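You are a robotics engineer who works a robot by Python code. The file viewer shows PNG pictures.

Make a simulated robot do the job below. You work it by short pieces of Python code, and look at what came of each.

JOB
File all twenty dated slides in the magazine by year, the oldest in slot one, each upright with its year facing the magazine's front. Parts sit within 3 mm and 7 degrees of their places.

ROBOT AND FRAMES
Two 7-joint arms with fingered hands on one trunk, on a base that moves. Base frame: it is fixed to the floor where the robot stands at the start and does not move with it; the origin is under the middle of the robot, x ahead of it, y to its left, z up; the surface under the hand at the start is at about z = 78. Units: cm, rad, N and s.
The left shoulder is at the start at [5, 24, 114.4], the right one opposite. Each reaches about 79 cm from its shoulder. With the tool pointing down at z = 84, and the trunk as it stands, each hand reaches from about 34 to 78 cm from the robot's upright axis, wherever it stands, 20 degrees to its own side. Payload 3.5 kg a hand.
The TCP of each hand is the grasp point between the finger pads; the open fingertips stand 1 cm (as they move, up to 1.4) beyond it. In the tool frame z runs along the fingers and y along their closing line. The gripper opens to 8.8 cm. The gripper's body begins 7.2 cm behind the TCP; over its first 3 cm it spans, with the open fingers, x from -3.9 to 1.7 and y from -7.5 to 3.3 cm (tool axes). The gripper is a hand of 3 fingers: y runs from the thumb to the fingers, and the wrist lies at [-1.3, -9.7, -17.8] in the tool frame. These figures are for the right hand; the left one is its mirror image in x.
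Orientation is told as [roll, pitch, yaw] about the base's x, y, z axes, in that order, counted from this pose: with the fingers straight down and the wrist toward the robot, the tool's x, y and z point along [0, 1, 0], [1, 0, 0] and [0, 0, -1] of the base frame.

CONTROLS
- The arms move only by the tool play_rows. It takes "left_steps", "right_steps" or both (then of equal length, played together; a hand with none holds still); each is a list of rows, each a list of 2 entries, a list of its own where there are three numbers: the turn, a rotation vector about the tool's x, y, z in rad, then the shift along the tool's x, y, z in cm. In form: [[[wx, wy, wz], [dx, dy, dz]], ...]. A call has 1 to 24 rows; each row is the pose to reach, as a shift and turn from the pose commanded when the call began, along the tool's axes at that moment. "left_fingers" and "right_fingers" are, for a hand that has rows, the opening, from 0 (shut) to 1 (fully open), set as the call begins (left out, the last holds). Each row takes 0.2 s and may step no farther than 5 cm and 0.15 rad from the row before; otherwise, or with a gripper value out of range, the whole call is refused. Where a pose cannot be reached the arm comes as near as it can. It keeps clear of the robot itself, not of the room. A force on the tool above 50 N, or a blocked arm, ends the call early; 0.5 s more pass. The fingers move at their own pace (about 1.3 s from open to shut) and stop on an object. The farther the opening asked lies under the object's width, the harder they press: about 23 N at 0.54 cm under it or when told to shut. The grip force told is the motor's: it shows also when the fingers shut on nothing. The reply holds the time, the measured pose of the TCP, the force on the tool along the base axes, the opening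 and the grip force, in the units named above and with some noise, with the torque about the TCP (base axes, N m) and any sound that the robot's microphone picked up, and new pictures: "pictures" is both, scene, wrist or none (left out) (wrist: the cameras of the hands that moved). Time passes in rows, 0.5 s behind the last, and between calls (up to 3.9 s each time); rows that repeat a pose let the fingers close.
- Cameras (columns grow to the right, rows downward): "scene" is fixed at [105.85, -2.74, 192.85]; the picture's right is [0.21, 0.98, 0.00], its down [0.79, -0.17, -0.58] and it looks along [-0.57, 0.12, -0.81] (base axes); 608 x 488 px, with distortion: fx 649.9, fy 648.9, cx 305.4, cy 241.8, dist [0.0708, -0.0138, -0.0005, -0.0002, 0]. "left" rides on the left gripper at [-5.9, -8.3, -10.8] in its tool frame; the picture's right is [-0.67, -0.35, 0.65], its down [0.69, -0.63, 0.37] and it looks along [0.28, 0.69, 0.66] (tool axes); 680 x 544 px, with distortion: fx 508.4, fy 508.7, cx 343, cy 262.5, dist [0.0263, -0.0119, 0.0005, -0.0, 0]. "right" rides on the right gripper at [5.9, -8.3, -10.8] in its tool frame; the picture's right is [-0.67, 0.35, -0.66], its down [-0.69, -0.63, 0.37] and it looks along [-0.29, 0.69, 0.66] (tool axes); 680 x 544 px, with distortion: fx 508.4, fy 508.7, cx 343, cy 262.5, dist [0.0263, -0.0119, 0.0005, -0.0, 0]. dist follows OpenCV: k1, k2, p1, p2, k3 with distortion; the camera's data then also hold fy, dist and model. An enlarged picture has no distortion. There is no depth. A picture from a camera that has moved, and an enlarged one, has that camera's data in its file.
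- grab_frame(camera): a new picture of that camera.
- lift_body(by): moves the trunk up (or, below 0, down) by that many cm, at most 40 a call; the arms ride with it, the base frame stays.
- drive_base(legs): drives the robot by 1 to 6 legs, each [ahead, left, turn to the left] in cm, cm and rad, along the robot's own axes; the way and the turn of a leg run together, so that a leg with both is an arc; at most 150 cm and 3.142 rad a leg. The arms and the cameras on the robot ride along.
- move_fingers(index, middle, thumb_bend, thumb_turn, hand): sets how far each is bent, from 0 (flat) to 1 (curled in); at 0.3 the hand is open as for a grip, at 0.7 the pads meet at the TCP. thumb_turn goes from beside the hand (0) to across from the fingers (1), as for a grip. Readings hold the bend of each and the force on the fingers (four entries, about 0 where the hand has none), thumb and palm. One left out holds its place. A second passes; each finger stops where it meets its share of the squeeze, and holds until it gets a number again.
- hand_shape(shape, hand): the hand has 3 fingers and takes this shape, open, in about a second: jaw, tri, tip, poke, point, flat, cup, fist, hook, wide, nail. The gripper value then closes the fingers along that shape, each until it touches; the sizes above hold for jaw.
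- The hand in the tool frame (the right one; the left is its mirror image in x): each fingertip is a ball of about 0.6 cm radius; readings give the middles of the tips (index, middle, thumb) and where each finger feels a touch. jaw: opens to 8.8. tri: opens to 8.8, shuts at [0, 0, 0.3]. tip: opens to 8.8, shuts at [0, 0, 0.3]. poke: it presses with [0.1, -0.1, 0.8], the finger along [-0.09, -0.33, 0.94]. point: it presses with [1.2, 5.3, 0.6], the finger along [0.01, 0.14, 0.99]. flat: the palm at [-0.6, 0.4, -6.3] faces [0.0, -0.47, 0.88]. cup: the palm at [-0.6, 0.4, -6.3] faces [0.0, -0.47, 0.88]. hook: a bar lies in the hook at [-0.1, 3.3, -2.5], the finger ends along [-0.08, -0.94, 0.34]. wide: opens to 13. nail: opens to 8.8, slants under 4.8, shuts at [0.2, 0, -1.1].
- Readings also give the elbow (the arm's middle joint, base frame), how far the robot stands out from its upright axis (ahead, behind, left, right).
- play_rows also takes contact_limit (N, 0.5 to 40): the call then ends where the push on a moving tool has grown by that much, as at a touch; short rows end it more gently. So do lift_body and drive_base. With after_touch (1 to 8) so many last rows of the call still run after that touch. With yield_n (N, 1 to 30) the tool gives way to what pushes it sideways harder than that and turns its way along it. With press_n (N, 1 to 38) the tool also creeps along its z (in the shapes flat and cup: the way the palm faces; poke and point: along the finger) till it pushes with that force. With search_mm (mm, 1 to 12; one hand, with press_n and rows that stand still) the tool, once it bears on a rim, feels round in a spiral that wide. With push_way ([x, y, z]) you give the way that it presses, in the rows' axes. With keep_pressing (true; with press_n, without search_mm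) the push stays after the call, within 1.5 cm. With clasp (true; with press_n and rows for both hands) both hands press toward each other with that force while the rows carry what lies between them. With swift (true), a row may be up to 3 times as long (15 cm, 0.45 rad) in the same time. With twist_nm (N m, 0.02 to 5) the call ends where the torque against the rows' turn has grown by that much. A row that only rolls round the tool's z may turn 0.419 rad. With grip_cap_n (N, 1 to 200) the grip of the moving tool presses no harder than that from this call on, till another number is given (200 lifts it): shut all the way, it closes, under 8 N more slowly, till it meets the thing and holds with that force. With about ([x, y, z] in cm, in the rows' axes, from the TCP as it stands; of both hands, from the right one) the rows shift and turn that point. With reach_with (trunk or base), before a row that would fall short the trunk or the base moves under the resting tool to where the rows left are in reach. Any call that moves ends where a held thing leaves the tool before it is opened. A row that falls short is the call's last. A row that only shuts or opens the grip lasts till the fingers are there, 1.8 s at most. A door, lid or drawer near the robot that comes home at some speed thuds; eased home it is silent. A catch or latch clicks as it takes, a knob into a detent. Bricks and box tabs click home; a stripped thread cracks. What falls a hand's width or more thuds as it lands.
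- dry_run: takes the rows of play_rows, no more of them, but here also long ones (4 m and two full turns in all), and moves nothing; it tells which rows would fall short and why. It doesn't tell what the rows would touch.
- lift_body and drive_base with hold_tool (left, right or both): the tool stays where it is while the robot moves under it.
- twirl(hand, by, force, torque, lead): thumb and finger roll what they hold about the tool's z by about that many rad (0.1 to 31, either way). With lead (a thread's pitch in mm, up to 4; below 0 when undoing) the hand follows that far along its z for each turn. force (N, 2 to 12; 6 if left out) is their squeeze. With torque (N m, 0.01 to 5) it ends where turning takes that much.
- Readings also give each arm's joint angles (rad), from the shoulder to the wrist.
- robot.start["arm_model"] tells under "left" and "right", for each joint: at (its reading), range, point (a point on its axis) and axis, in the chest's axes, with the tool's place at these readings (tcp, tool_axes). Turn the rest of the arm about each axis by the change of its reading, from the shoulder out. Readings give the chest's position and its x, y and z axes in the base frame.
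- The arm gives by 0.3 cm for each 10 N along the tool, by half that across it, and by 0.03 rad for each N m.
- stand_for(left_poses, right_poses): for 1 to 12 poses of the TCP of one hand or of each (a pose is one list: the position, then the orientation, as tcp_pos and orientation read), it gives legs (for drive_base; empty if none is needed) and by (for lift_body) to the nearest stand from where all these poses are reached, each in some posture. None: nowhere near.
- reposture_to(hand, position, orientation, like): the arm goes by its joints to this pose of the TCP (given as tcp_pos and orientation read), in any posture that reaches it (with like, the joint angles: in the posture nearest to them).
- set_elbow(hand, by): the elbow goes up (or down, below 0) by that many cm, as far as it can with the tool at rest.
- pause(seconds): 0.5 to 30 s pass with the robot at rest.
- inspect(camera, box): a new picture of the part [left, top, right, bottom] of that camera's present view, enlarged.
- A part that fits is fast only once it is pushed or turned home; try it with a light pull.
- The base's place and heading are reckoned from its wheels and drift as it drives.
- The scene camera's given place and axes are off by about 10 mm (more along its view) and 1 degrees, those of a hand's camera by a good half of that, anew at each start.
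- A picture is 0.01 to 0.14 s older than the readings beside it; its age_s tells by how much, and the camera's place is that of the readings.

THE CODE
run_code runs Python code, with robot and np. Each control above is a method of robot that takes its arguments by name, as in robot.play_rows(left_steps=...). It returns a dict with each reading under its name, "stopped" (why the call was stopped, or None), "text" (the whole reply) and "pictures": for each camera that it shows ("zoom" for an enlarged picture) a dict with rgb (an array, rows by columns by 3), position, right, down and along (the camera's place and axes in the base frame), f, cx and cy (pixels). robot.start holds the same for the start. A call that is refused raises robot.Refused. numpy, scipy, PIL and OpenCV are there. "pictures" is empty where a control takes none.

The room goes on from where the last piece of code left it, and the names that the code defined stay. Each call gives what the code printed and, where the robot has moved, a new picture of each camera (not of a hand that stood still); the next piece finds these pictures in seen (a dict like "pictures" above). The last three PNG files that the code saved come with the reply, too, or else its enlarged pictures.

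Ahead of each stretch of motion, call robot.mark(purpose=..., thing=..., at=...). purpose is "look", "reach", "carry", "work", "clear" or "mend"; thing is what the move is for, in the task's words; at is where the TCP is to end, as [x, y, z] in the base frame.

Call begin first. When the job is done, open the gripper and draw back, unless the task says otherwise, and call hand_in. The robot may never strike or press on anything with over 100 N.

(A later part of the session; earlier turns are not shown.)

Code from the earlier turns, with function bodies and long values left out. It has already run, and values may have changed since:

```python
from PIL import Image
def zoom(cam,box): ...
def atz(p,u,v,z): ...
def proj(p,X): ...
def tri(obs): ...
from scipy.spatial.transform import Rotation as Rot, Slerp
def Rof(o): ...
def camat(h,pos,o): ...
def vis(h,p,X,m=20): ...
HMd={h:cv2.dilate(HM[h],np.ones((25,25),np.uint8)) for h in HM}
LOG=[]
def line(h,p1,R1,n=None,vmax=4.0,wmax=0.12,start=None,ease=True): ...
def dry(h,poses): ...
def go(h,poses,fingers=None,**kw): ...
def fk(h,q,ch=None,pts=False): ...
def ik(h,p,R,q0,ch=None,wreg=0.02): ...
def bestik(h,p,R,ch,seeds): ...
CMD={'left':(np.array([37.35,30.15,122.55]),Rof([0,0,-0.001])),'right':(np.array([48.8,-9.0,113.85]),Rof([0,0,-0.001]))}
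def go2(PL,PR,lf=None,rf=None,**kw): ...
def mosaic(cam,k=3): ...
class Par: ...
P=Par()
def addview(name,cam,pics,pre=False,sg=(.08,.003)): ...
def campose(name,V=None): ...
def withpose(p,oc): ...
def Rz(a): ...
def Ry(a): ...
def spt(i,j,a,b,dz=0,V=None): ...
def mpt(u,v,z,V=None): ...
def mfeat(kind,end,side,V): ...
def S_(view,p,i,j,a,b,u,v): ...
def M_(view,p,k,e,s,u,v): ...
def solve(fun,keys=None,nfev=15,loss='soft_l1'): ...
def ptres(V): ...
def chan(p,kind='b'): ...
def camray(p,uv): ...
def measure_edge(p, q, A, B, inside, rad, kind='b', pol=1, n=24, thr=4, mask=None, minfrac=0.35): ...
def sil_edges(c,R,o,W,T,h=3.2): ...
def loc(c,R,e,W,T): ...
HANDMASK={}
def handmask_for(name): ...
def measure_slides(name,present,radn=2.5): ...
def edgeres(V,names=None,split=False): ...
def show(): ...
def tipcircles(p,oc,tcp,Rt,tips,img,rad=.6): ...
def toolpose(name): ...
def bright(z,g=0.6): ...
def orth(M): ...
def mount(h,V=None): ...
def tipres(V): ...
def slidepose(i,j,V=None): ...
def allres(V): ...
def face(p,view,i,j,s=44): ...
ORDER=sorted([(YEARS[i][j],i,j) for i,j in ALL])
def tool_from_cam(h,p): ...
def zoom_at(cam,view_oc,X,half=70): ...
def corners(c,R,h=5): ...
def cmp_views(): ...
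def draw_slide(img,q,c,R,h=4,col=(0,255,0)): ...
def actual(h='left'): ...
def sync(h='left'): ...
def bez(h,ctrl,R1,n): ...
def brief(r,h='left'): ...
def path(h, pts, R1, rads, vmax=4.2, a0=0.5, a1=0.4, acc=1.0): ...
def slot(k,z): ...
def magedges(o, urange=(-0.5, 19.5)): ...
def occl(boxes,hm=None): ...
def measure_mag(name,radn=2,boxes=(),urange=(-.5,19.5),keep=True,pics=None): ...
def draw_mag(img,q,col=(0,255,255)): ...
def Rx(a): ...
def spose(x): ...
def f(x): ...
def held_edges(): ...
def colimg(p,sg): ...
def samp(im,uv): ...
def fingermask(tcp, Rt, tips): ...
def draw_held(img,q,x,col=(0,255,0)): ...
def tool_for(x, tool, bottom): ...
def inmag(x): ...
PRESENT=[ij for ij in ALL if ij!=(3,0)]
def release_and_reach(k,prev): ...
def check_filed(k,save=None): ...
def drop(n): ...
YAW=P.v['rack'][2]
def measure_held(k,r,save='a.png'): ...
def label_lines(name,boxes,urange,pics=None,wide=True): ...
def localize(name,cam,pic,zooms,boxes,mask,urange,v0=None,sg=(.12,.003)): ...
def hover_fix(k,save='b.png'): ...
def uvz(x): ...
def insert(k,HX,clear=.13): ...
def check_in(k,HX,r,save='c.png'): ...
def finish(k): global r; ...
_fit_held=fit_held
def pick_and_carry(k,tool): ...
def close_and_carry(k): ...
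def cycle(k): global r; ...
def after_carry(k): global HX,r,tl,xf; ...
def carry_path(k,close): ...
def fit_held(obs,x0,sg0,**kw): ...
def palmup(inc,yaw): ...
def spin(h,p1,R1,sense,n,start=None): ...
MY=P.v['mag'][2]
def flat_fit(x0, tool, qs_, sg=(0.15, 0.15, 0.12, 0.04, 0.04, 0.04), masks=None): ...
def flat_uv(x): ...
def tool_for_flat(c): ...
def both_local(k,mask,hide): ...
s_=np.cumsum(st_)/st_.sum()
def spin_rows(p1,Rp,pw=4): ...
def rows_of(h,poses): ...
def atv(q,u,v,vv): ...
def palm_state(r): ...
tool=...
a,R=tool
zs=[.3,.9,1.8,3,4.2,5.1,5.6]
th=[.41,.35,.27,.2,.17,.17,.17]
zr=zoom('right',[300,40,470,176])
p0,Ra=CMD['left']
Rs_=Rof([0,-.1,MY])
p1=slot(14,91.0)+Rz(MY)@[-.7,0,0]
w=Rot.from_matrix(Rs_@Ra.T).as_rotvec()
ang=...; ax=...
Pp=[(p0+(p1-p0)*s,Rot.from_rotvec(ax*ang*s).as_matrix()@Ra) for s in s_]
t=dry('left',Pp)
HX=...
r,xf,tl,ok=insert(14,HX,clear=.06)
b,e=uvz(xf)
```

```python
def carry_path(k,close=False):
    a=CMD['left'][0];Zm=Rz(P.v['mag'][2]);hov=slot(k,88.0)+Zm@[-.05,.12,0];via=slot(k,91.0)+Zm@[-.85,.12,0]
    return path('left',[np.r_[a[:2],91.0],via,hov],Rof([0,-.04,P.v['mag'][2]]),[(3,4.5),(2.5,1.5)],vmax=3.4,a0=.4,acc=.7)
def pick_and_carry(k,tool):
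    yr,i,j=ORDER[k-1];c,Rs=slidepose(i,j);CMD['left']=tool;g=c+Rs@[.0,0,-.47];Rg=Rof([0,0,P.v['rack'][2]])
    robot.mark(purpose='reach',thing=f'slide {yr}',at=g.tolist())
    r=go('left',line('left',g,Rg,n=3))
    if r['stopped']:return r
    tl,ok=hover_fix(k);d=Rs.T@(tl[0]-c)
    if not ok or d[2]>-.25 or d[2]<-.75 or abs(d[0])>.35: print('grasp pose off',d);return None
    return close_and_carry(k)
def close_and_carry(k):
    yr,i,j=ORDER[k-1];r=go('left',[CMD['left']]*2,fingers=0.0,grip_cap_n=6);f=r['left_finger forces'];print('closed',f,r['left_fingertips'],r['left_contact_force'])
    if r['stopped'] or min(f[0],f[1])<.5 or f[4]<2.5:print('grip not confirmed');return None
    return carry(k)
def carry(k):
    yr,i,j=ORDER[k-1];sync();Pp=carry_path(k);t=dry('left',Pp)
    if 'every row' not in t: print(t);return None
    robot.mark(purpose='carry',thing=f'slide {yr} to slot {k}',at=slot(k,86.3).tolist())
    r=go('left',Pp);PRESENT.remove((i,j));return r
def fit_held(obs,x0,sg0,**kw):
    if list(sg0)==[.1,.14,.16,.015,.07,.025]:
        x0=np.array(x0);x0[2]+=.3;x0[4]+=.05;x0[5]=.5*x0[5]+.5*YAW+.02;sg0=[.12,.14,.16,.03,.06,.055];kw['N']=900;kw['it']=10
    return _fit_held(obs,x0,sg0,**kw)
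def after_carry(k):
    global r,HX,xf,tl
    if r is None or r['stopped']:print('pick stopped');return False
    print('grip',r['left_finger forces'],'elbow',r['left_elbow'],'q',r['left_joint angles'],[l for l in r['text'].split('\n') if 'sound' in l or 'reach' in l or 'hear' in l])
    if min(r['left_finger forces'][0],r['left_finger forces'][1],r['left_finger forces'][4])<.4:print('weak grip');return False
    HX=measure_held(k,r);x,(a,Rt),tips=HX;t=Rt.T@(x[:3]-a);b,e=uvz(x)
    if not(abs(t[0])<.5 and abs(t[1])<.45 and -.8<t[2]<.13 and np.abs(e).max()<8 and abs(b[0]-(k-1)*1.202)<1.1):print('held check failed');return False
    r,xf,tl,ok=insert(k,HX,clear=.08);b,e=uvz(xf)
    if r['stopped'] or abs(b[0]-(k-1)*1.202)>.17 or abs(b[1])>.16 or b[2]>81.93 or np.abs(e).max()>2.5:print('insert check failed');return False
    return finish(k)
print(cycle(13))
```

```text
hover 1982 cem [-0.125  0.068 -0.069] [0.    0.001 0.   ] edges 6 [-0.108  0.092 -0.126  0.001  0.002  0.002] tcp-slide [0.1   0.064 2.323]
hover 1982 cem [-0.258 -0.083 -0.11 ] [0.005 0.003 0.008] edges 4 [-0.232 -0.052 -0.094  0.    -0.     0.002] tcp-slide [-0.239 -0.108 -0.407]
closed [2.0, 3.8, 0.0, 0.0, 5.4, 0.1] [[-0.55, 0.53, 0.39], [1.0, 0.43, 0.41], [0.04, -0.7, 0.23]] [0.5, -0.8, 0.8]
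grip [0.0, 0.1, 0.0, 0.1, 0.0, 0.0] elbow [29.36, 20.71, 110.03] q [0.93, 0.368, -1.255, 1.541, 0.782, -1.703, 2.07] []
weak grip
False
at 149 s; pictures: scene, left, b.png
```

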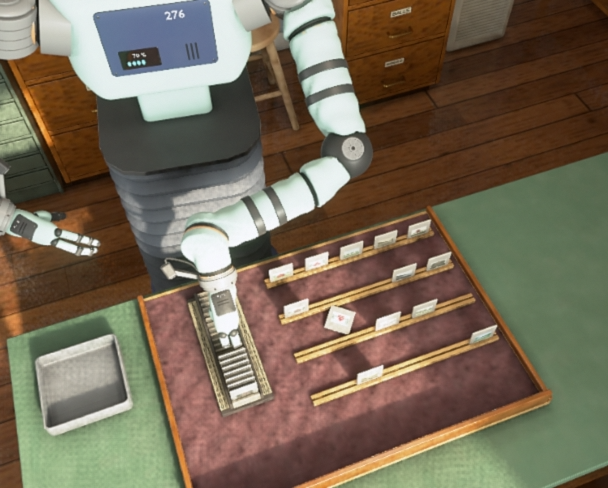

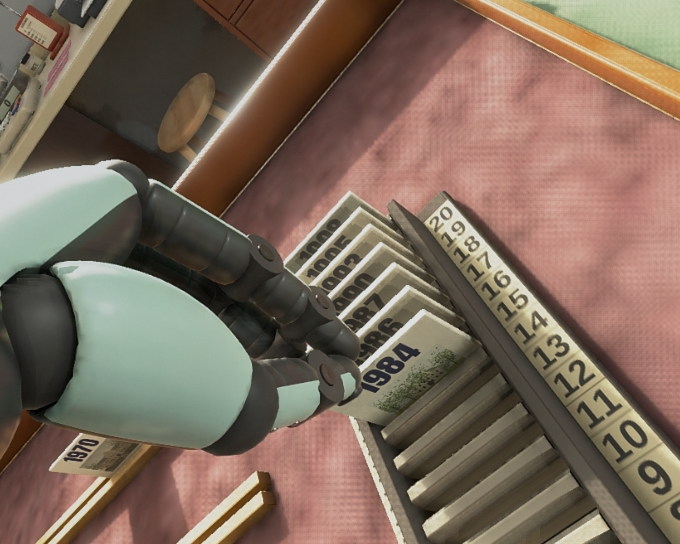

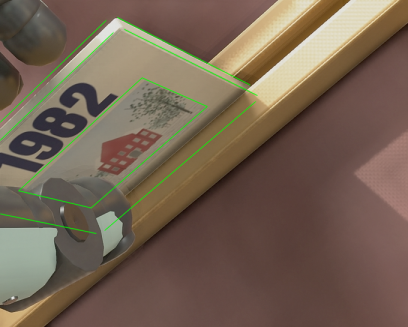

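```python
for h,c_,d in LOG[-4:]:
    print({k.replace('left_',''):d.get(k) for k in ('t','left_tcp_pos','left_orientation','left_mean force','left_ft_torque','left_gripper_width','left_gripper_force','left_bend','left_finger forces','left_fingertips','left_touch')})
print()
for h,c_,d in LOG:
    if d.get('left_shape')=='jaw' and d['left_gripper_force']>3: print(d['t'],d['left_gripper_width'],d['left_gripper_force'],d['left_bend'],d['left_finger forces'],d['left_fingertips'],d.get('left_touch'))
zs_=zoom('scene',[300,288,380,352]);Image.fromarray(zs_['rgb']).save('a.png')
zr=zoom('right',[205,95,325,191]);Image.fromarray(zr['rgb']).save('b.png')
```

```text
{'t': 142.2, 'tcp_pos': [40.32, 23.78, 86.73], 'orientation': [0.001, 0.0, 0.143], 'mean force': None, 'ft_torque': [0.01, -0.02, 0.0], 'gripper_width': 2.56, 'gripper_force': 0.0, 'bend': [0.59, 0.58, 0.59, 1.0], 'finger forces': [0.1, 0.1, 0.0, 0.0, 0.0, 0.1], 'fingertips': [[-0.46, 1.86, 0.27], [0.9, 1.89, 0.29], [-0.03, -1.98, 0.16]], 'touch': None}
{'t': 143.3, 'tcp_pos': [40.18, 23.74, 83.75], 'orientation': [-0.005, 0.003, 0.142], 'mean force': None, 'ft_torque': [0.0, 0.04, -0.03], 'gripper_width': 2.56, 'gripper_force': 0.0, 'bend': [0.59, 0.58, 0.59, 1.0], 'finger forces': [0.0, 0.1, 0.1, 0.1, 0.0, 0.0], 'fingertips': [[-0.46, 1.86, 0.27], [0.9, 1.89, 0.29], [-0.03, -1.98, 0.16]], 'touch': None}
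{'t': 145.1, 'tcp_pos': [40.19, 23.75, 83.77], 'orientation': [-0.003, 0.003, 0.141], 'mean force': [0.23, -0.03, 0.01], 'ft_torque': [0.03, 0.0, -0.05], 'gripper_width': 0.01, 'gripper_force': 5.9, 'bend': [0.7, 0.7, 0.69, 1.0], 'finger forces': [2.0, 3.8, 0.0, 0.0, 5.4, 0.1], 'fingertips': [[-0.55, 0.53, 0.39], [1.0, 0.43, 0.41], [0.04, -0.7, 0.23]], 'touch': [[-0.51, 0.01, 0.25], [1.0, 0.01, 0.46], [-0.02, -0.3, 0.24]]}
{'t': 149.2, 'tcp_pos': [49.55, -5.4, 87.92], 'orientation': [0.001, -0.039, 0.15], 'mean force': None, 'ft_torque': [-0.02, -0.01, 0.0], 'gripper_width': 0.01, 'gripper_force': 6.1, 'bend': [0.71, 0.72, 0.71, 1.0], 'finger forces': [0.0, 0.1, 0.0, 0.1, 0.0, 0.0], 'fingertips': [[-0.5, 0.41, 0.36], [0.88, 0.09, 0.18], [0.03, -0.34, 0.16]], 'touch': None}

16.7 0.24 10.3 [0.71, 0.71, 0.67, 1.0] [4.1, 4.1, 0.0, 0.0, 7.7, 0.0] [[-0.47, 0.29, 0.24], [1.01, 0.34, 0.31], [-0.01, -0.78, 0.22]] [[-0.44, -0.14, 0.29], [0.98, -0.08, 0.33], [0.01, -0.38, 0.12]]
19.1 0.28 10.0 [0.71, 0.71, 0.67, 1.0] [4.5, 3.0, 0.0, 0.1, 7.7, 0.1] [[-0.53, 0.38, 0.3], [0.94, 0.31, 0.36], [0.03, -0.79, 0.06]] [[-0.51, 0.0, 0.23], [0.91, -0.1, 0.22], [0.01, -0.21, 0.19]]
20.8 0.28 10.0 [0.71, 0.71, 0.67, 1.0] [4.6, 3.0, 0.0, 0.1, 7.7, 0.0] [[-0.53, 0.38, 0.3], [0.94, 0.31, 0.36], [0.03, -0.79, 0.06]] [[-0.54, 0.01, 0.29], [0.83, -0.15, 0.21], [0.04, -0.32, 0.2]]
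22.6 0.28 9.6 [0.71, 0.71, 0.67, 1.0] [4.8, 3.5, 0.1, 0.1, 8.1, 0.1] [[-0.53, 0.38, 0.3], [0.94, 0.31, 0.36], [0.03, -0.79, 0.06]] [[-0.55, 0.03, 0.21], [0.88, -0.15, 0.18], [0.06, -0.33, 0.23]]
29.0 0.01 10.3 [0.69, 0.69, 0.7, 1.0] [2.9, 2.5, 0.0, 0.0, 5.4, 0.0] [[-0.45, 0.66, 0.36], [0.96, 0.62, 0.35], [-0.03, -0.6, 0.37]] [[-0.51, 0.14, 0.35], [0.96, 0.26, 0.27], [-0.04, -0.08, 0.25]]
32.6 0.01 10.1 [0.7, 0.7, 0.7, 1.0] [5.8, 3.9, 0.1, 0.0, 9.8, 0.0] [[-0.45, 0.66, 0.36], [0.9, 0.58, 0.34], [0.01, -0.37, 0.33]] [[-0.54, 0.26, 0.32], [0.93, 0.16, 0.31], [0.09, 0.02, 0.36]]
34.0 0.01 10.0 [0.7, 0.7, 0.7, 1.0] [5.9, 4.2, 0.0, 0.0, 9.8, 0.0] [[-0.45, 0.66, 0.36], [0.9, 0.58, 0.34], [0.01, -0.37, 0.33]] [[-0.49, 0.32, 0.36], [0.89, 0.18, 0.34], [0.1, 0.03, 0.3]]
45.0 0.0 10.1 [0.7, 0.71, 0.68, 1.0] [5.9, 3.6, 0.0, 0.0, 9.7, 0.1] [[-0.54, 0.25, 0.32], [0.91, 0.26, 0.33], [0.03, -0.82, 0.22]] [[-0.49, -0.17, 0.27], [0.94, -0.1, 0.29], [0.02, -0.4, 0.21]]
46.4 0.0 10.1 [0.7, 0.71, 0.68, 1.0] [5.9, 3.5, 0.1, 0.0, 9.6, 0.1] [[-0.54, 0.25, 0.32], [0.91, 0.26, 0.33], [0.03, -0.82, 0.22]] [[-0.47, -0.08, 0.29], [0.79, -0.04, 0.3], [0.02, -0.38, 0.28]]
55.5 0.0 10.3 [0.7, 0.7, 0.69, 1.0] [5.5, 4.0, 0.0, 0.0, 9.5, 0.0] [[-0.5, 0.51, 0.27], [1.02, 0.43, 0.38], [0.02, -0.65, 0.19]] [[-0.59, 0.25, 0.29], [0.89, -0.05, 0.3], [-0.08, -0.24, 0.24]]
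56.8 0.0 10.0 [0.7, 0.7, 0.69, 1.0] [5.5, 4.0, 0.0, 0.1, 9.5, 0.0] [[-0.5, 0.51, 0.27], [1.02, 0.43, 0.38], [0.02, -0.65, 0.19]] [[-0.61, 0.21, 0.32], [0.88, -0.01, 0.29], [0.03, -0.33, 0.15]]
64.7 0.02 10.2 [0.7, 0.7, 0.69, 1.0] [6.5, 3.2, 0.0, 0.0, 9.9, 0.1] [[-0.49, 0.27, 0.37], [0.9, 0.45, 0.26], [0.01, -0.68, 0.22]] [[-0.46, -0.11, 0.25], [0.87, 0.09, 0.37], [-0.08, -0.29, 0.23]]
66.2 0.02 10.0 [0.7, 0.7, 0.69, 1.0] [6.3, 3.4, 0.0, 0.1, 9.8, 0.1] [[-0.49, 0.27, 0.37], [0.9, 0.45, 0.26], [-0.12, -0.69, 0.23]] [[-0.52, -0.01, 0.32], [0.91, 0.08, 0.24], [-0.06, -0.3, 0.23]]
78.0 0.0 10.4 [0.7, 0.71, 0.68, 1.0] [6.7, 2.3, 0.1, 0.0, 8.6, 0.1] [[-0.43, 0.16, 0.34], [1.01, 0.41, 0.28], [0.1, -0.77, 0.21]] [[-0.41, -0.11, 0.29], [1.05, 0.06, 0.29], [0.0, -0.4, 0.28]]
80.0 0.0 10.3 [0.7, 0.7, 0.68, 1.0] [6.4, 2.2, 0.1, 0.0, 8.8, 0.0] [[-0.43, 0.16, 0.34], [1.01, 0.41, 0.28], [0.1, -0.77, 0.21]] [[-0.39, -0.09, 0.28], [1.03, 0.01, 0.27], [-0.01, -0.42, 0.2]]
90.2 0.01 9.6 [0.71, 0.71, 0.7, 1.0] [0.0, 0.0, 0.0, 0.0, 0.0, 0.0] [[-0.53, 0.02, 0.3], [0.86, 0.15, 0.37], [0.02, -0.35, 0.2]] None
91.8 0.01 10.4 [0.71, 0.71, 0.7, 1.0] [0.0, 0.0, 0.1, 0.0, 0.0, 0.0] [[-0.53, 0.02, 0.3], [0.86, 0.15, 0.37], [0.02, -0.35, 0.2]] None
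128.0 0.08 5.7 [0.7, 0.7, 0.7, 1.0] [2.6, 2.2, 0.0, 0.1, 5.2, 0.0] [[-0.48, 0.5, 0.33], [1.1, 0.63, 0.25], [-0.03, -0.62, 0.14]] [[-0.46, 0.21, 0.21], [1.07, 0.18, 0.19], [-0.06, -0.23, 0.42]]
129.9 0.04 5.9 [0.7, 0.7, 0.7, 1.0] [2.9, 1.7, 0.0, 0.0, 4.4, 0.0] [[-0.48, 0.5, 0.33], [0.96, 0.49, 0.34], [-0.13, -0.62, 0.16]] [[-0.52, 0.2, 0.31], [0.9, 0.1, 0.33], [-0.05, -0.2, 0.32]]
135.1 0.2 6.4 [0.7, 0.7, 0.69, 1.0] [3.2, 1.6, 0.0, 0.0, 5.0, 0.0] [[-0.48, 0.5, 0.33], [0.96, 0.49, 0.34], [-0.01, -0.63, 0.23]] [[-0.57, 0.21, 0.21], [0.88, 0.03, 0.19], [-0.01, -0.17, 0.21]]
136.0 0.2 5.9 [0.7, 0.7, 0.69, 1.0] [3.1, 1.7, 0.0, 0.0, 5.0, 0.0] [[-0.48, 0.5, 0.33], [0.96, 0.49, 0.34], [-0.01, -0.63, 0.23]] [[-0.51, 0.24, 0.15], [0.89, 0.09, 0.22], [0.03, -0.23, 0.3]]
137.4 0.19 5.6 [0.7, 0.7, 0.69, 1.0] [3.0, 1.7, 0.0, 0.0, 4.6, 0.1] [[-0.47, 0.57, 0.3], [0.96, 0.49, 0.34], [-0.01, -0.63, 0.23]] [[-0.52, 0.09, 0.19], [0.91, 0.09, 0.24], [0.09, -0.18, 0.31]]
145.1 0.01 5.9 [0.7, 0.7, 0.69, 1.0] [2.0, 3.8, 0.0, 0.0, 5.4, 0.1] [[-0.55, 0.53, 0.39], [1.0, 0.43, 0.41], [0.04, -0.7, 0.23]] [[-0.51, 0.01, 0.25], [1.0, 0.01, 0.46], [-0.02, -0.3, 0.24]]
149.2 0.01 6.1 [0.71, 0.72, 0.71, 1.0] [0.0, 0.1, 0.0, 0.1, 0.0, 0.0] [[-0.5, 0.41, 0.36], [0.88, 0.09, 0.18], [0.03, -0.34, 0.16]] None
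at 149 s; pictures: a.png, b.png
```

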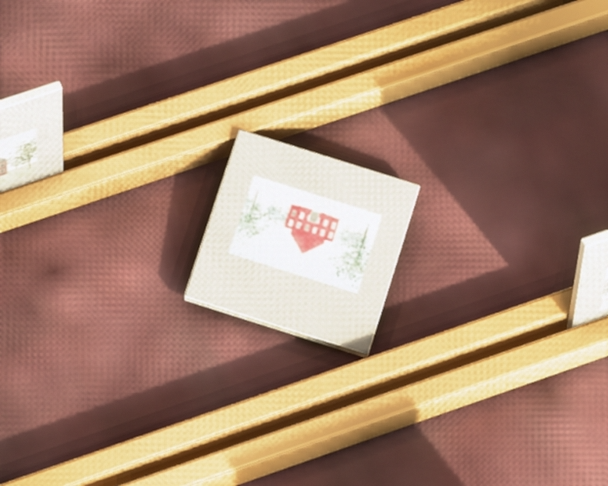

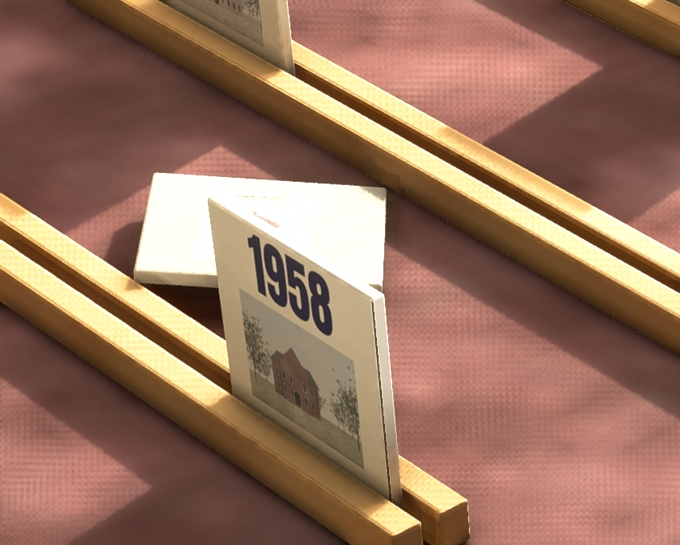

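```python
pr=robot.grab_frame(camera='right')['pictures']['right'];addview('Rn','right',[pr]);HANDMASK['Rn']=HMd['right'];P.v['v_Rn']=np.array([0.018,0.13,-0.008,-0.001,0.001,0]);P.p0['v_Rn']=P.v['v_Rn'].copy()
print(measure_slides('Rn',PRESENT,2));solve(lambda V:edgeres(V,['Rn']),keys=['v_Rn']);print(P.v['v_Rn'])
qr=withpose(zr,campose('Rn'));qs=withpose(zs_,campose('sc'))
rk=P.v['rack'];Zr=Rz(-rk[2]);Or=np.array([rk[0],rk[1],0])
C4=[]
for nm,o in (('A (on rail)',[(qs,239,130),(qr,135,271)]),('B',[(qs,420,184),(qr,154,174)]),('C',[(qs,368,349),(qr,385,188)])):
    X,e=tri(o);C4.append(X);print(nm,X,e,Zr@(X-Or))
D=C4[0]+C4[2]-C4[1];print('D',D,Zr@(D-Or),proj(qs,D),[np.linalg.norm(C4[0]-C4[1]),np.linalg.norm(C4[2]-C4[1])])
n=np.cross(C4[2]-C4[1],C4[0]-C4[1]);n/=np.linalg.norm(n);print('normal',n,'centre',(C4[0]+C4[2])/2)
for uv in ((500,43),(500,62),(500,77),(440,322),(440,345),(440,358),(440,380)):print(uv,Zr@(atz(qs,*uv,80.17)-Or))
```

```text
32
[0.019 0.126 0.104 0.001 0.003 0.002]
A (on rail) [42.134 15.579 80.272] [0.005, 0.005] [ 9.874  7.204 80.272]
B [44.567 19.897 79.87 ] [0.035, 0.035] [12.91  11.121 79.87 ]
C [48.798 17.394 79.423] [0.073, 0.073] [16.732  8.029 79.423]
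D [46.365 13.076 79.825] [13.695  4.111 79.825] [[183.114 294.781]] [np.float64(4.97251220460695), np.float64(4.936143106565391)]
normal [-0.12  -0.025 -0.993] centre [45.466 16.486 79.848]
(500, 43) [ 9.817 14.772 80.17 ]
(500, 62) [10.36  14.534 80.17 ]
(500, 77) [10.787 14.346 80.17 ]
(440, 322) [16.968  9.942 80.17 ]
(440, 345) [17.58   9.678 80.17 ]
(440, 358) [17.923  9.53  80.17 ]
(440, 380) [18.503  9.28  80.17 ]
at 149 s; pictures: none, as the robot has not moved
```

```python
drop('Rn');FC2=(C4[0]+C4[2])/2;YP=np.radians(74.3)
sync();a=CMD['left'][0]
def yawpath(p0,y0,p1,y1,n,pitch=0): return [(np.array(p0)+(np.array(p1)-p0)*s,Rof([0,pitch,y0+(y1-y0)*s])) for s in np.arange(1,n+1)/n]
h1=np.r_[FC2[:2],88];g1=np.r_[FC2[:2],78.9];h2=mpt(16.2,0,87);g2=mpt(16.2,0,85.0)
def palmdown(inc,yaw):
    z=np.array([np.cos(inc),0,-np.sin(inc)]);y=np.array([np.sin(inc),0,np.cos(inc)]);return Rz(yaw)@np.stack([np.cross(y,z),y,z],1)
Y2=MY-np.pi/2
chain=yawpath(a,MY,h1,YP,4)+yawpath(h1,YP,g1,YP,2)+yawpath(g1,YP,h1,YP,1)+yawpath(h1,YP,h2,Y2,6)+yawpath(h2,Y2,g2,Y2,1)+yawpath(g2,Y2,h2+[0,0,3],Y2,1)
chain+=line('left',mpt(11.5,0,88),palmdown(.58,MY),n=5,start=chain[-1],ease=False);chain+=line('left',mpt(14.5,0,85.4),palmdown(.58,MY),n=2,start=chain[-1],ease=False)
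print(len(chain),dry('left',chain))
q=np.array(r['left_joint angles']);CH=(np.array(r['chest position']),np.array(r['chest axes']).T)
for p_,R_ in chain:
    q,e=ik('left',p_,R_,q);Pj=fk('left',q,pts=True)[2];print(p_.round(1),q.round(2),round(e,2),Pj[3].round(0),Pj[5].round(0))
```

```text
22 every row is in reach
left fingertips at the last pose, as now bent (base frame): [[50.1, -6.2, 85.6], [49.6, -4.8, 85.4], [49.5, -5.7, 85.0]]
[48.5  0.1 87.9] [ 0.83  0.43 -1.14  1.61  0.88 -1.94  2.29] 0.0 [ 27.  23. 109.] [ 39.  -3. 106.]
[47.5  5.6 88. ] [ 0.71  0.46 -0.99  1.66  0.95 -2.19  2.53] 0.0 [ 25.  25. 107.] [ 39.   0. 106.]
[46.5 11.  88. ] [ 0.59  0.45 -0.82  1.67  1.02 -2.43  2.75] 0.0 [ 22.  26. 105.] [ 40.   4. 106.]
[45.5 16.5 88. ] [ 0.47  0.4  -0.59  1.66  1.07 -2.66  2.94] 0.0 [ 19.  25. 103.] [ 42.   8. 106.]
[45.5 16.5 83.4] [ 0.5   0.44 -0.72  1.53  0.95 -2.38  2.86] 0.0 [ 20.  26. 103.] [ 42.   8. 101.]
[45.5 16.5 78.9] [ 0.52  0.44 -0.83  1.38  0.84 -2.15  2.81] 0.0 [ 20.  26. 103.] [42.  8. 97.]
[45.5 16.5 88. ] [ 0.44  0.34 -0.52  1.66  0.95 -2.64  2.84] 0.0 [ 18.  24. 102.] [ 42.   8. 106.]
[46.4 12.8 87.8] [ 0.52  0.52 -0.77  1.75  0.86 -2.23  2.44] 0.0 [ 20.  28. 104.] [ 39.   6. 106.]
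[47.4  9.2 87.7] [ 0.6   0.63 -0.94  1.8   0.76 -1.81  2.02] 0.0 [ 22.  30. 107.] [ 38.   7. 105.]
[48.4  5.6 87.5] [ 0.7   0.7  -1.05  1.77  0.73 -1.4   1.56] 0.0 [ 24.  31. 109.] [ 39.   7. 105.]
[49.3  1.9 87.3] [ 0.82  0.72 -1.16  1.66  0.86 -1.01  1.01] 0.0 [ 26.  31. 112.] [ 42.   8. 105.]
[50.3 -1.7 87.2] [ 0.91  0.64 -1.19  1.46  1.3  -0.8   0.21] 0.0 [ 28.  28. 113.] [ 46.   7. 105.]
[51.2 -5.4 87. ] [ 1.    0.46 -1.17  1.12  1.86 -0.96 -0.59] 0.0 [ 31.  23. 113.] [ 51.   4. 105.]
[51.2 -5.4 85. ] [ 0.98  0.42 -1.16  1.05  1.86 -0.94 -0.65] 0.0 [ 30.  22. 112.] [ 51.   4. 103.]
[51.2 -5.4 90. ] [ 1.04  0.52 -1.17  1.21  1.87 -0.99 -0.5 ] 0.0 [ 31.  24. 115.] [ 51.   4. 108.]
[50.3 -5.5 89.6] [ 0.76  0.56 -0.98  1.53  1.18 -0.79 -0.06] 0.0 [ 26.  27. 109.] [ 44.   6. 105.]
[49.4 -5.6 89.2] [ 0.39  0.37 -0.69  1.69  0.55 -0.77  0.16] 0.0 [ 17.  24. 101.] [ 38.   5. 102.]
[48.4 -5.8 88.8] [ 0.07  0.03 -0.49  1.69 -0.04 -0.53  0.15] 0.0 [ 7. 16. 97.] [32.  2. 98.]
[47.5 -5.9 88.4] [-0.07 -0.14 -0.49  1.57 -1.38 -0.39  1.3 ] 0.0 [ 3. 11. 97.] [28. -2. 94.]
[46.6 -6.1 88. ] [ 0.01 -0.17 -0.63  1.31 -1.72 -0.98  2.14] 0.0 [ 5. 10. 98.] [26. -8. 90.]
[48.1 -5.8 86.7] [ 0.07 -0.17 -0.6   1.21 -1.72 -1.    2.21] 0.0 [ 7.  9. 98.] [28. -8. 88.]
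[49.6 -5.6 85.4] [ 0.14 -0.18 -0.58  1.1  -1.73 -1.03  2.29] 0.0 [ 9.  9. 98.] [29. -7. 87.]
at 149 s; pictures: scene
```

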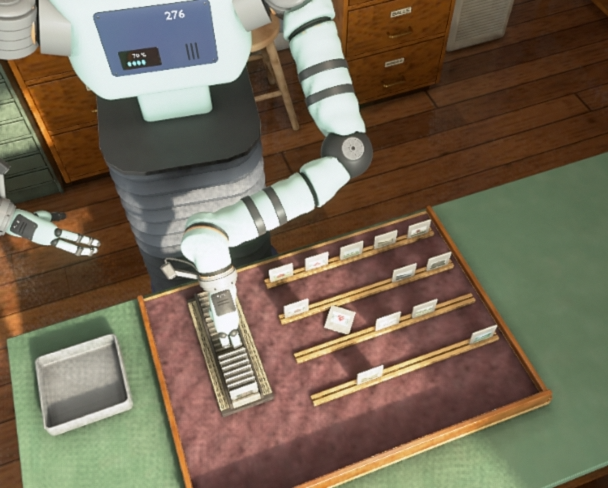

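```python
robot.mark(purpose='mend',thing='fallen slide 1982',at=np.r_[FC2[:2],79.0].tolist())
sync();Pp=line('left',np.r_[FC2[:2],87.6],Rof([0,0,YP]),n=13);print(dry('left',Pp).split('\n')[0])
r=go('left',Pp);r=robot.hand_shape(shape='nail',hand='left');sync()
r=go('left',line('left',np.r_[FC2[:2],82.2],Rof([0,0,YP]),n=8),fingers=5.8/8.8,contact_limit=3);brief(r);print(r['left_joint angles'])
zr=zoom('right',[195,60,345,180]);Image.fromarray(bright(zr,.8)).save('a.png')
```

```text
every row is in reach
{'stopped': None, 't': 156.1, 'tcp_pos': [45.59, 16.4, 82.12], 'orientation': [0.002, 0.004, 1.299], 'contact_force': [-0.5, 0.4, 0.0], 'gripper_width': 5.83, 'gripper_force': 0.0, 'finger forces': [0.0, 0.0, 0.0, 0.1, 0.0, 0.0], 'fingertips': [[-0.02, 3.53, -0.46], [0.66, -0.35, -3.93], [-0.03, -3.59, -0.45]], 'elbow': [17.2, 22.58, 100.36]}
   > left joints allow a turn about the tool's z of: [2.094, -0.698]
[0.391, 0.276, -0.517, 1.496, 0.634, -2.309, 2.621]
at 156 s; pictures: scene, left, a.png
```

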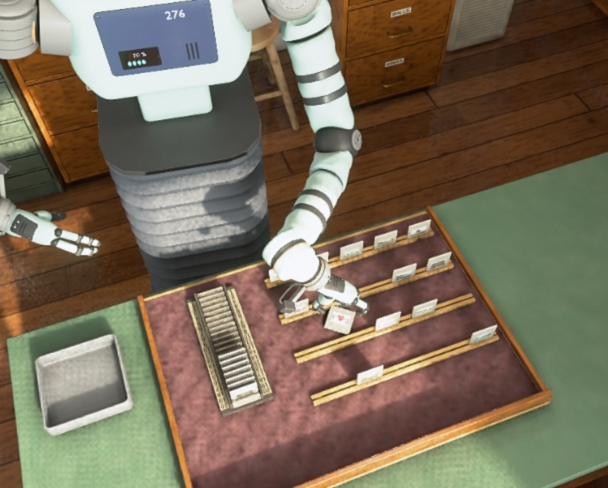

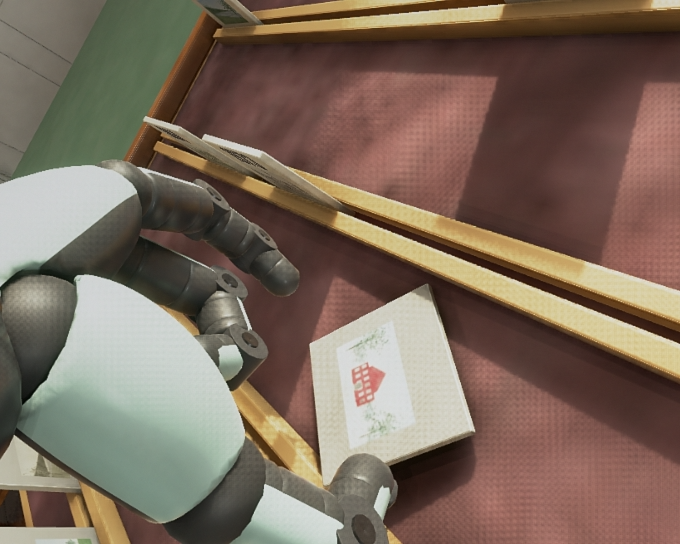

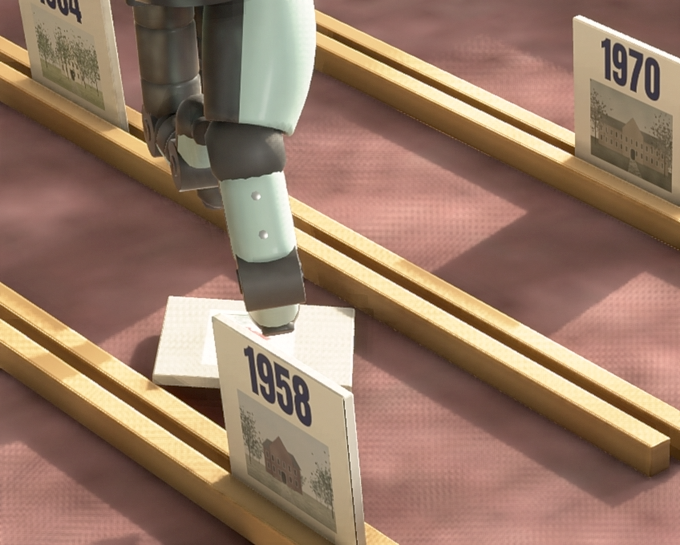

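```python
a,R,p=actual();addview('Ln','left',[p]);q=withpose(p,campose('Ln'))
ds=[X-atz(q,*uv,X[2]) for X,uv in ((C4[1],(309,343)),(C4[2],(428,284)),(D,(473,431)))];print(ds);drop('Ln');d=np.mean(ds,0)
CMD['left']=(a+d,R);g=FC2+Rz(YP)@[0,-.25,0]+Rz(YP)@[-.05,0,0]
r=go('left',line('left',np.r_[g[:2],79.6],Rof([0,0,YP]),n=4),contact_limit=2);brief(r);print(r.get('left_touch'))
if not r['stopped']:
    r=go('left',[CMD['left']]*5,press_n=3.5);brief(r);print(r.get('left_touch'),r.get('left_mean force'))
zl=zoom('left',[220,230,520,540]);Image.fromarray(bright(zl,.8)).save('a.png')
```

```text
[array([-0.097, -0.198,  0.   ]), array([-0.199, -0.003,  0.   ]), array([-0.159,  0.016,  0.   ])]
{'stopped': None, 't': 157.6, 'tcp_pos': [45.99, 16.19, 79.58], 'orientation': [-0.004, 0.0, 1.299], 'contact_force': [0.0, -0.5, 0.6], 'gripper_width': 5.83, 'gripper_force': 0.1, 'finger forces': [0.0, 0.0, 0.0, 0.1, 0.0, 0.0], 'fingertips': [[-0.02, 3.53, -0.46], [0.66, -0.35, -3.93], [-0.03, -3.59, -0.45]], 'elbow': [17.47, 22.45, 100.7]}
   > left joints allow a turn about the tool's z of: [6.283, -0.873]
None
{'stopped': None, 't': 158.7, 'tcp_pos': [45.91, 16.34, 79.44], 'orientation': [-0.006, 0.002, 1.297], 'contact_force': [-0.2, -1.1, 3.4], 'gripper_width': 5.81, 'gripper_force': 0.2, 'finger forces': [1.0, 0.0, 0.1, 0.0, 2.8, 0.1], 'fingertips': [[-0.02, 3.53, -0.46], [0.66, -0.35, -3.93], [0.01, -3.64, -0.62]], 'elbow': [17.72, 22.8, 100.59]}
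   > left joints allow a turn about the tool's z of: [6.283, -0.873]
[[-0.25, 3.67, 0.21], None, [0.43, -3.53, 0.24]] [0.16, 0.36, 2.04]
at 159 s; pictures: scene, left, a.png
```

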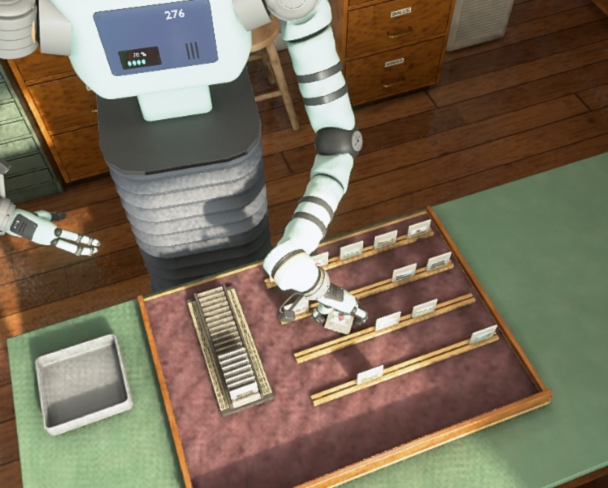

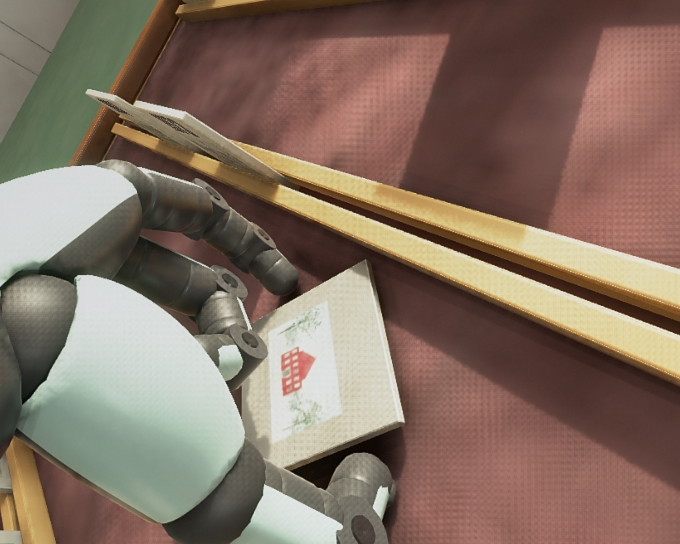

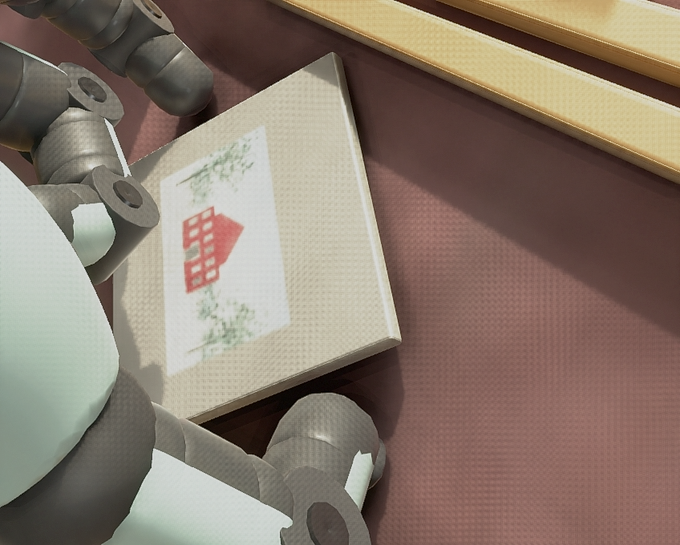

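```python
r=go('left',[CMD['left']]*5,fingers=5.15/8.8,grip_cap_n=5,press_n=3.5);brief(r);print(r.get('left_touch'),r.get('left_mean force'))
r=go('left',[CMD['left']]*4,fingers=4.55/8.8,grip_cap_n=5,press_n=3.5);brief(r);print(r.get('left_touch'),r.get('left_mean force'))
zl=zoom('left',[220,230,520,540]);Image.fromarray(bright(zl,.8)).save('a.png')
```

```text
{'stopped': None, 't': 160.7, 'tcp_pos': [46.05, 16.25, 79.18], 'orientation': [-0.006, 0.0, 1.297], 'contact_force': [-0.4, -0.2, 3.8], 'gripper_width': 5.46, 'gripper_force': 4.8, 'finger forces': [3.3, 0.0, 0.1, 0.0, 3.0, 0.1], 'fingertips': [[-0.04, 3.01, -0.66], [0.67, -0.15, -4.8], [-0.03, -3.09, -0.77]], 'elbow': [17.72, 22.8, 100.59]}
   > left joints allow a turn about the tool's z of: [6.283, -0.873]
[[0.05, 2.67, -0.25], None, [-0.03, -2.68, -0.42]] [-0.3, 0.29, 3.11]
{'stopped': None, 't': 161.7, 'tcp_pos': [46.05, 16.25, 79.18], 'orientation': [-0.006, 0.0, 1.297], 'contact_force': [-0.1, 0.1, 3.8], 'gripper_width': 5.46, 'gripper_force': 5.2, 'finger forces': [3.4, 0.0, 0.1, 0.0, 3.0, 0.0], 'fingertips': [[-0.04, 3.01, -0.66], [0.67, -0.15, -4.8], [-0.03, -3.09, -0.77]], 'elbow': [17.72, 22.8, 100.59]}
   > left joints allow a turn about the tool's z of: [6.283, -0.873]
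[[0.0, 2.73, -0.32], None, [-0.01, -2.79, -0.4]] [-0.67, 0.37, 3.34]
at 162 s; pictures: scene, left, a.png
```

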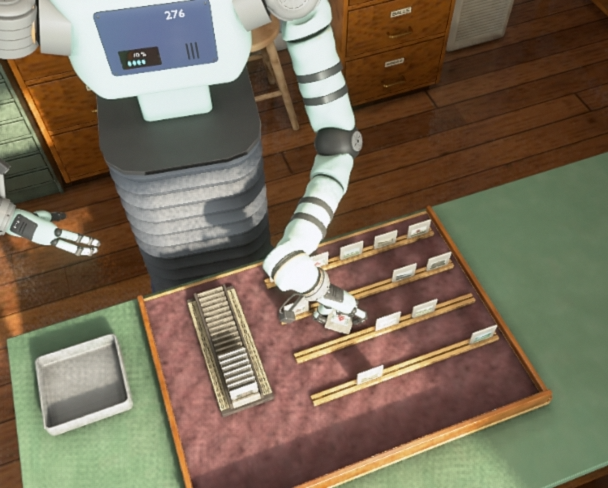

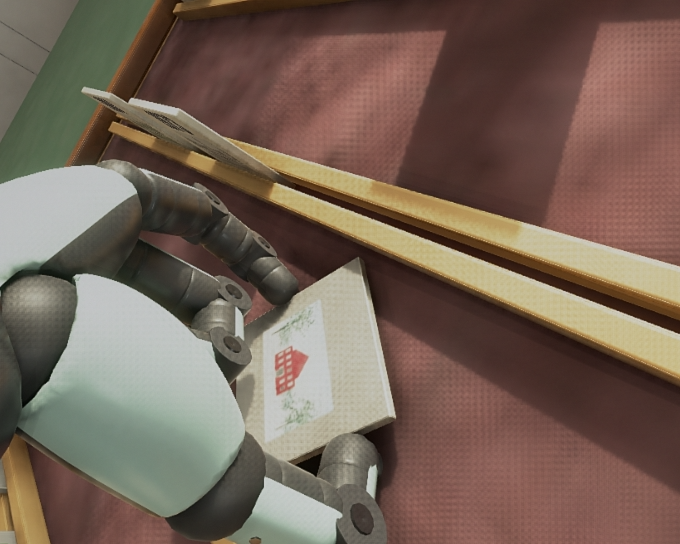

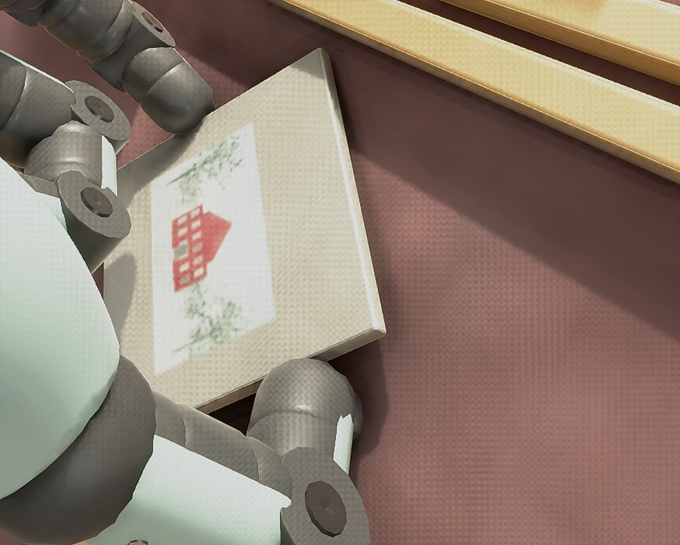

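```python
r=go('left',[CMD['left']]*2,fingers=0.0,grip_cap_n=5,press_n=3);brief(r);print(r.get('left_touch'),r.get('left_mean force'))
if r['left_gripper_width']>3.6 and r['left_gripper_force']>3:
    sync();a,R=CMD['left'];r=go('left',[(a+[0,0,z],R) for z in (.2,.5,.9,1.3,1.6)]);brief(r);print(r.get('left_touch'))
zl=zoom('left',[220,230,520,540]);Image.fromarray(bright(zl,.8)).save('a.png')
zr=zoom('right',[195,70,345,190]);Image.fromarray(bright(zr,.8)).save('b.png')
```

```text
{'stopped': None, 't': 162.3, 'tcp_pos': [46.05, 16.25, 79.18], 'orientation': [-0.006, 0.0, 1.297], 'contact_force': [-0.8, -0.4, 3.5], 'gripper_width': 5.46, 'gripper_force': 5.4, 'finger forces': [3.3, 0.0, 0.0, 0.0, 3.0, 0.1], 'fingertips': [[-0.04, 3.01, -0.66], [0.67, -0.15, -4.8], [-0.03, -3.09, -0.77]], 'elbow': [17.72, 22.8, 100.59]}
   > left joints allow a turn about the tool's z of: [6.283, -0.873]
[[-0.06, 2.72, -0.31], None, [0.01, -2.7, -0.47]] [-0.39, 0.83, 2.85]
{'stopped': None, 't': 163.6, 'tcp_pos': [45.77, 16.39, 80.58], 'orientation': [-0.006, 0.002, 1.299], 'contact_force': [0.1, -1.0, 0.3], 'gripper_width': 5.47, 'gripper_force': 5.2, 'finger forces': [0.9, 0.0, 0.0, 0.0, 0.9, 0.0], 'fingertips': [[-0.03, 2.87, -0.66], [0.67, -0.15, -4.8], [0.04, -2.98, -0.67]], 'elbow': [17.53, 22.29, 100.36]}
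   > left joints allow a turn about the tool's z of: [6.283, -0.873]
[[0.38, 2.66, -0.12], None, [-0.19, -2.35, -0.7]]
at 164 s; pictures: scene, left, a.png, b.png
```

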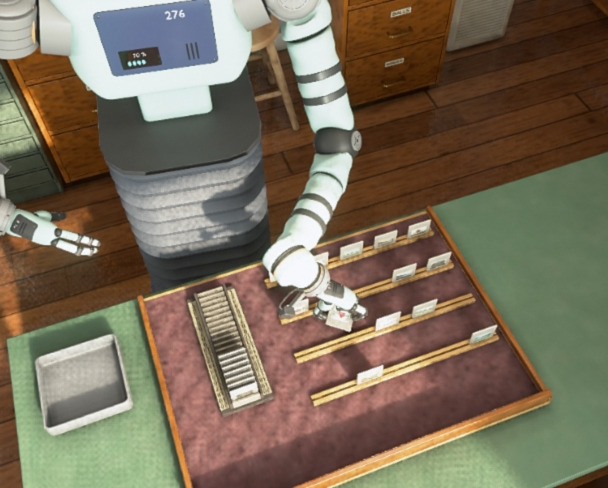

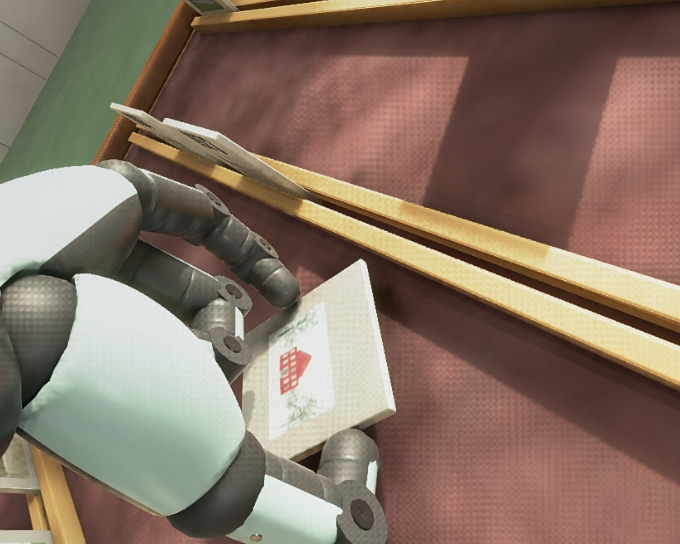

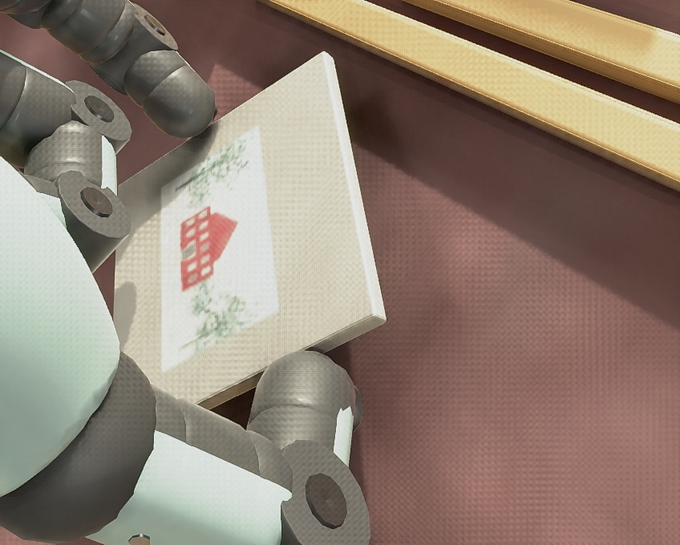

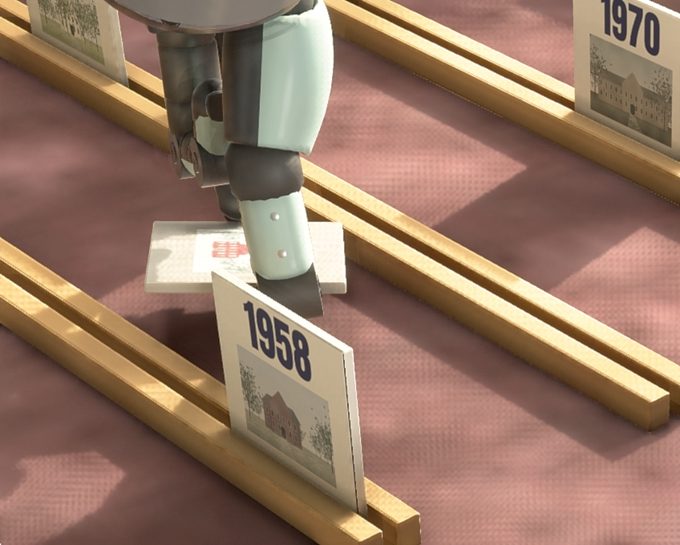

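```python
a,R,p=actual();addview('Ln','left',[p]);ql=withpose(zl,campose('Ln'));addview('Rn','right',[robot.grab_frame(camera='right')['pictures']['right']]);P.v['v_Rn']=np.array([0.019,0.126,0.104,0.001,0.003,0.002]);qr=withpose(zr,campose('Rn'))
Cc,e1=tri([(ql,325,52),(qr,343,224)]);Dd,e2=tri([(ql,378,315),(qr,346,283)]);print(Cc,e1,Dd,e2)
drop('Ln');drop('Rn')
v=Cc-Dd;print('side dir',np.degrees(np.arctan2(v[1],v[0])),np.linalg.norm(v),'tcp',a)
ys=np.arctan2(v[1],v[0]);turn=np.radians(80)-ys
cen=(Cc+Dd)/2+2.5*np.array([-np.sin(ys),np.cos(ys),0]);off=Rz(turn)@(cen-a);print(cen,Zr@(cen-Or),np.degrees(turn))
tg=Or+Zr.T@[13.45,7.8,0];p1=np.r_[tg[:2]-off[:2],a[2]];R1=Rz(turn)@R;CMD['left']=(a,R)
Pp=line('left',p1-[0,0,.1],R1,n=6);Pp+=line('left',np.r_[p1[:2],79.45],R1,n=4,start=Pp[-1]);t=dry('left',Pp);print(t.split('\n')[0])
if 'every' in t and 0.15<turn<0.5:
    r=go('left',Pp,contact_limit=2);brief(r);print(r.get('left_touch'))
```

```text
[48.849 17.819 80.405] [0.034, 0.034] [46.599 13.417 81.239] [0.001, 0.001]
side dir 62.919693939682155 5.013712131899914 tcp [45.777 16.462 80.466]
[45.498 16.756 80.822] [13.374  7.878 80.822] 17.08030606031784
every row is in reach
{'stopped': None, 't': 165.9, 'tcp_pos': [46.06, 16.32, 79.69], 'orientation': [-0.007, -0.001, 1.594], 'contact_force': [-0.1, -0.1, 0.3], 'gripper_width': 5.47, 'gripper_force': 4.8, 'finger forces': [0.9, 0.0, 0.0, 0.1, 0.9, 0.1], 'fingertips': [[-0.03, 2.87, -0.66], [0.67, -0.15, -4.8], [0.04, -2.98, -0.67]], 'elbow': [18.8, 18.46, 100.76]}
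   > left joints allow a turn about the tool's z of: [6.283, -0.524]
[[0.35, 2.69, -0.1], None, [-0.03, -2.39, -0.73]]
at 166 s; pictures: scene, left
```

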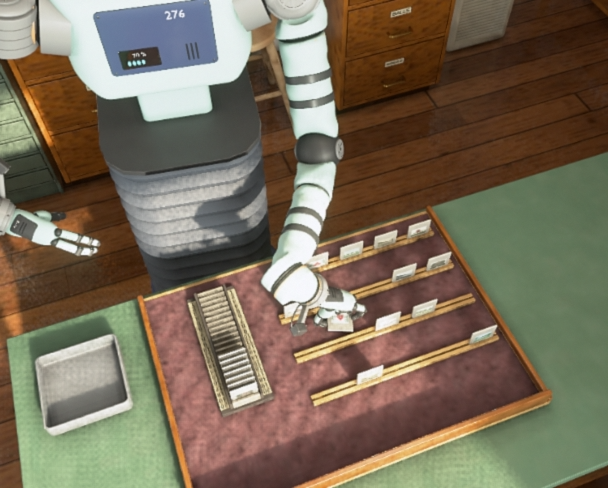

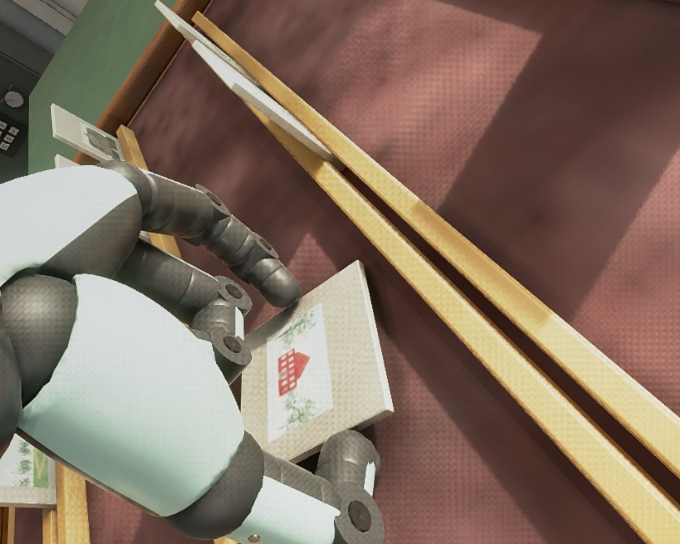

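```python
a,R=CMD['left'];r=go('left',[(a,R),(a+[0,0,.15],R),(a+[0,0,.3],R),(a+[0,0,.3],R)],fingers=5.9/8.8);brief(r)
zl=zoom('left',[220,230,520,540]);Image.fromarray(bright(zl,.8)).save('a.png')
```

```text
{'stopped': None, 't': 167.2, 'tcp_pos': [45.99, 16.17, 79.84], 'orientation': [-0.006, 0.0, 1.595], 'contact_force': [-0.3, 0.1, 0.9], 'gripper_width': 5.89, 'gripper_force': 0.1, 'finger forces': [0.0, 0.0, 0.1, 0.1, 0.1, 0.1], 'fingertips': [[0.0, 3.52, -0.43], [0.73, -0.32, -3.94], [0.07, -3.57, -0.47]], 'elbow': [18.86, 18.42, 100.54]}
   > left joints allow a turn about the tool's z of: [6.283, -0.524]
at 167 s; pictures: scene, left, a.png
```

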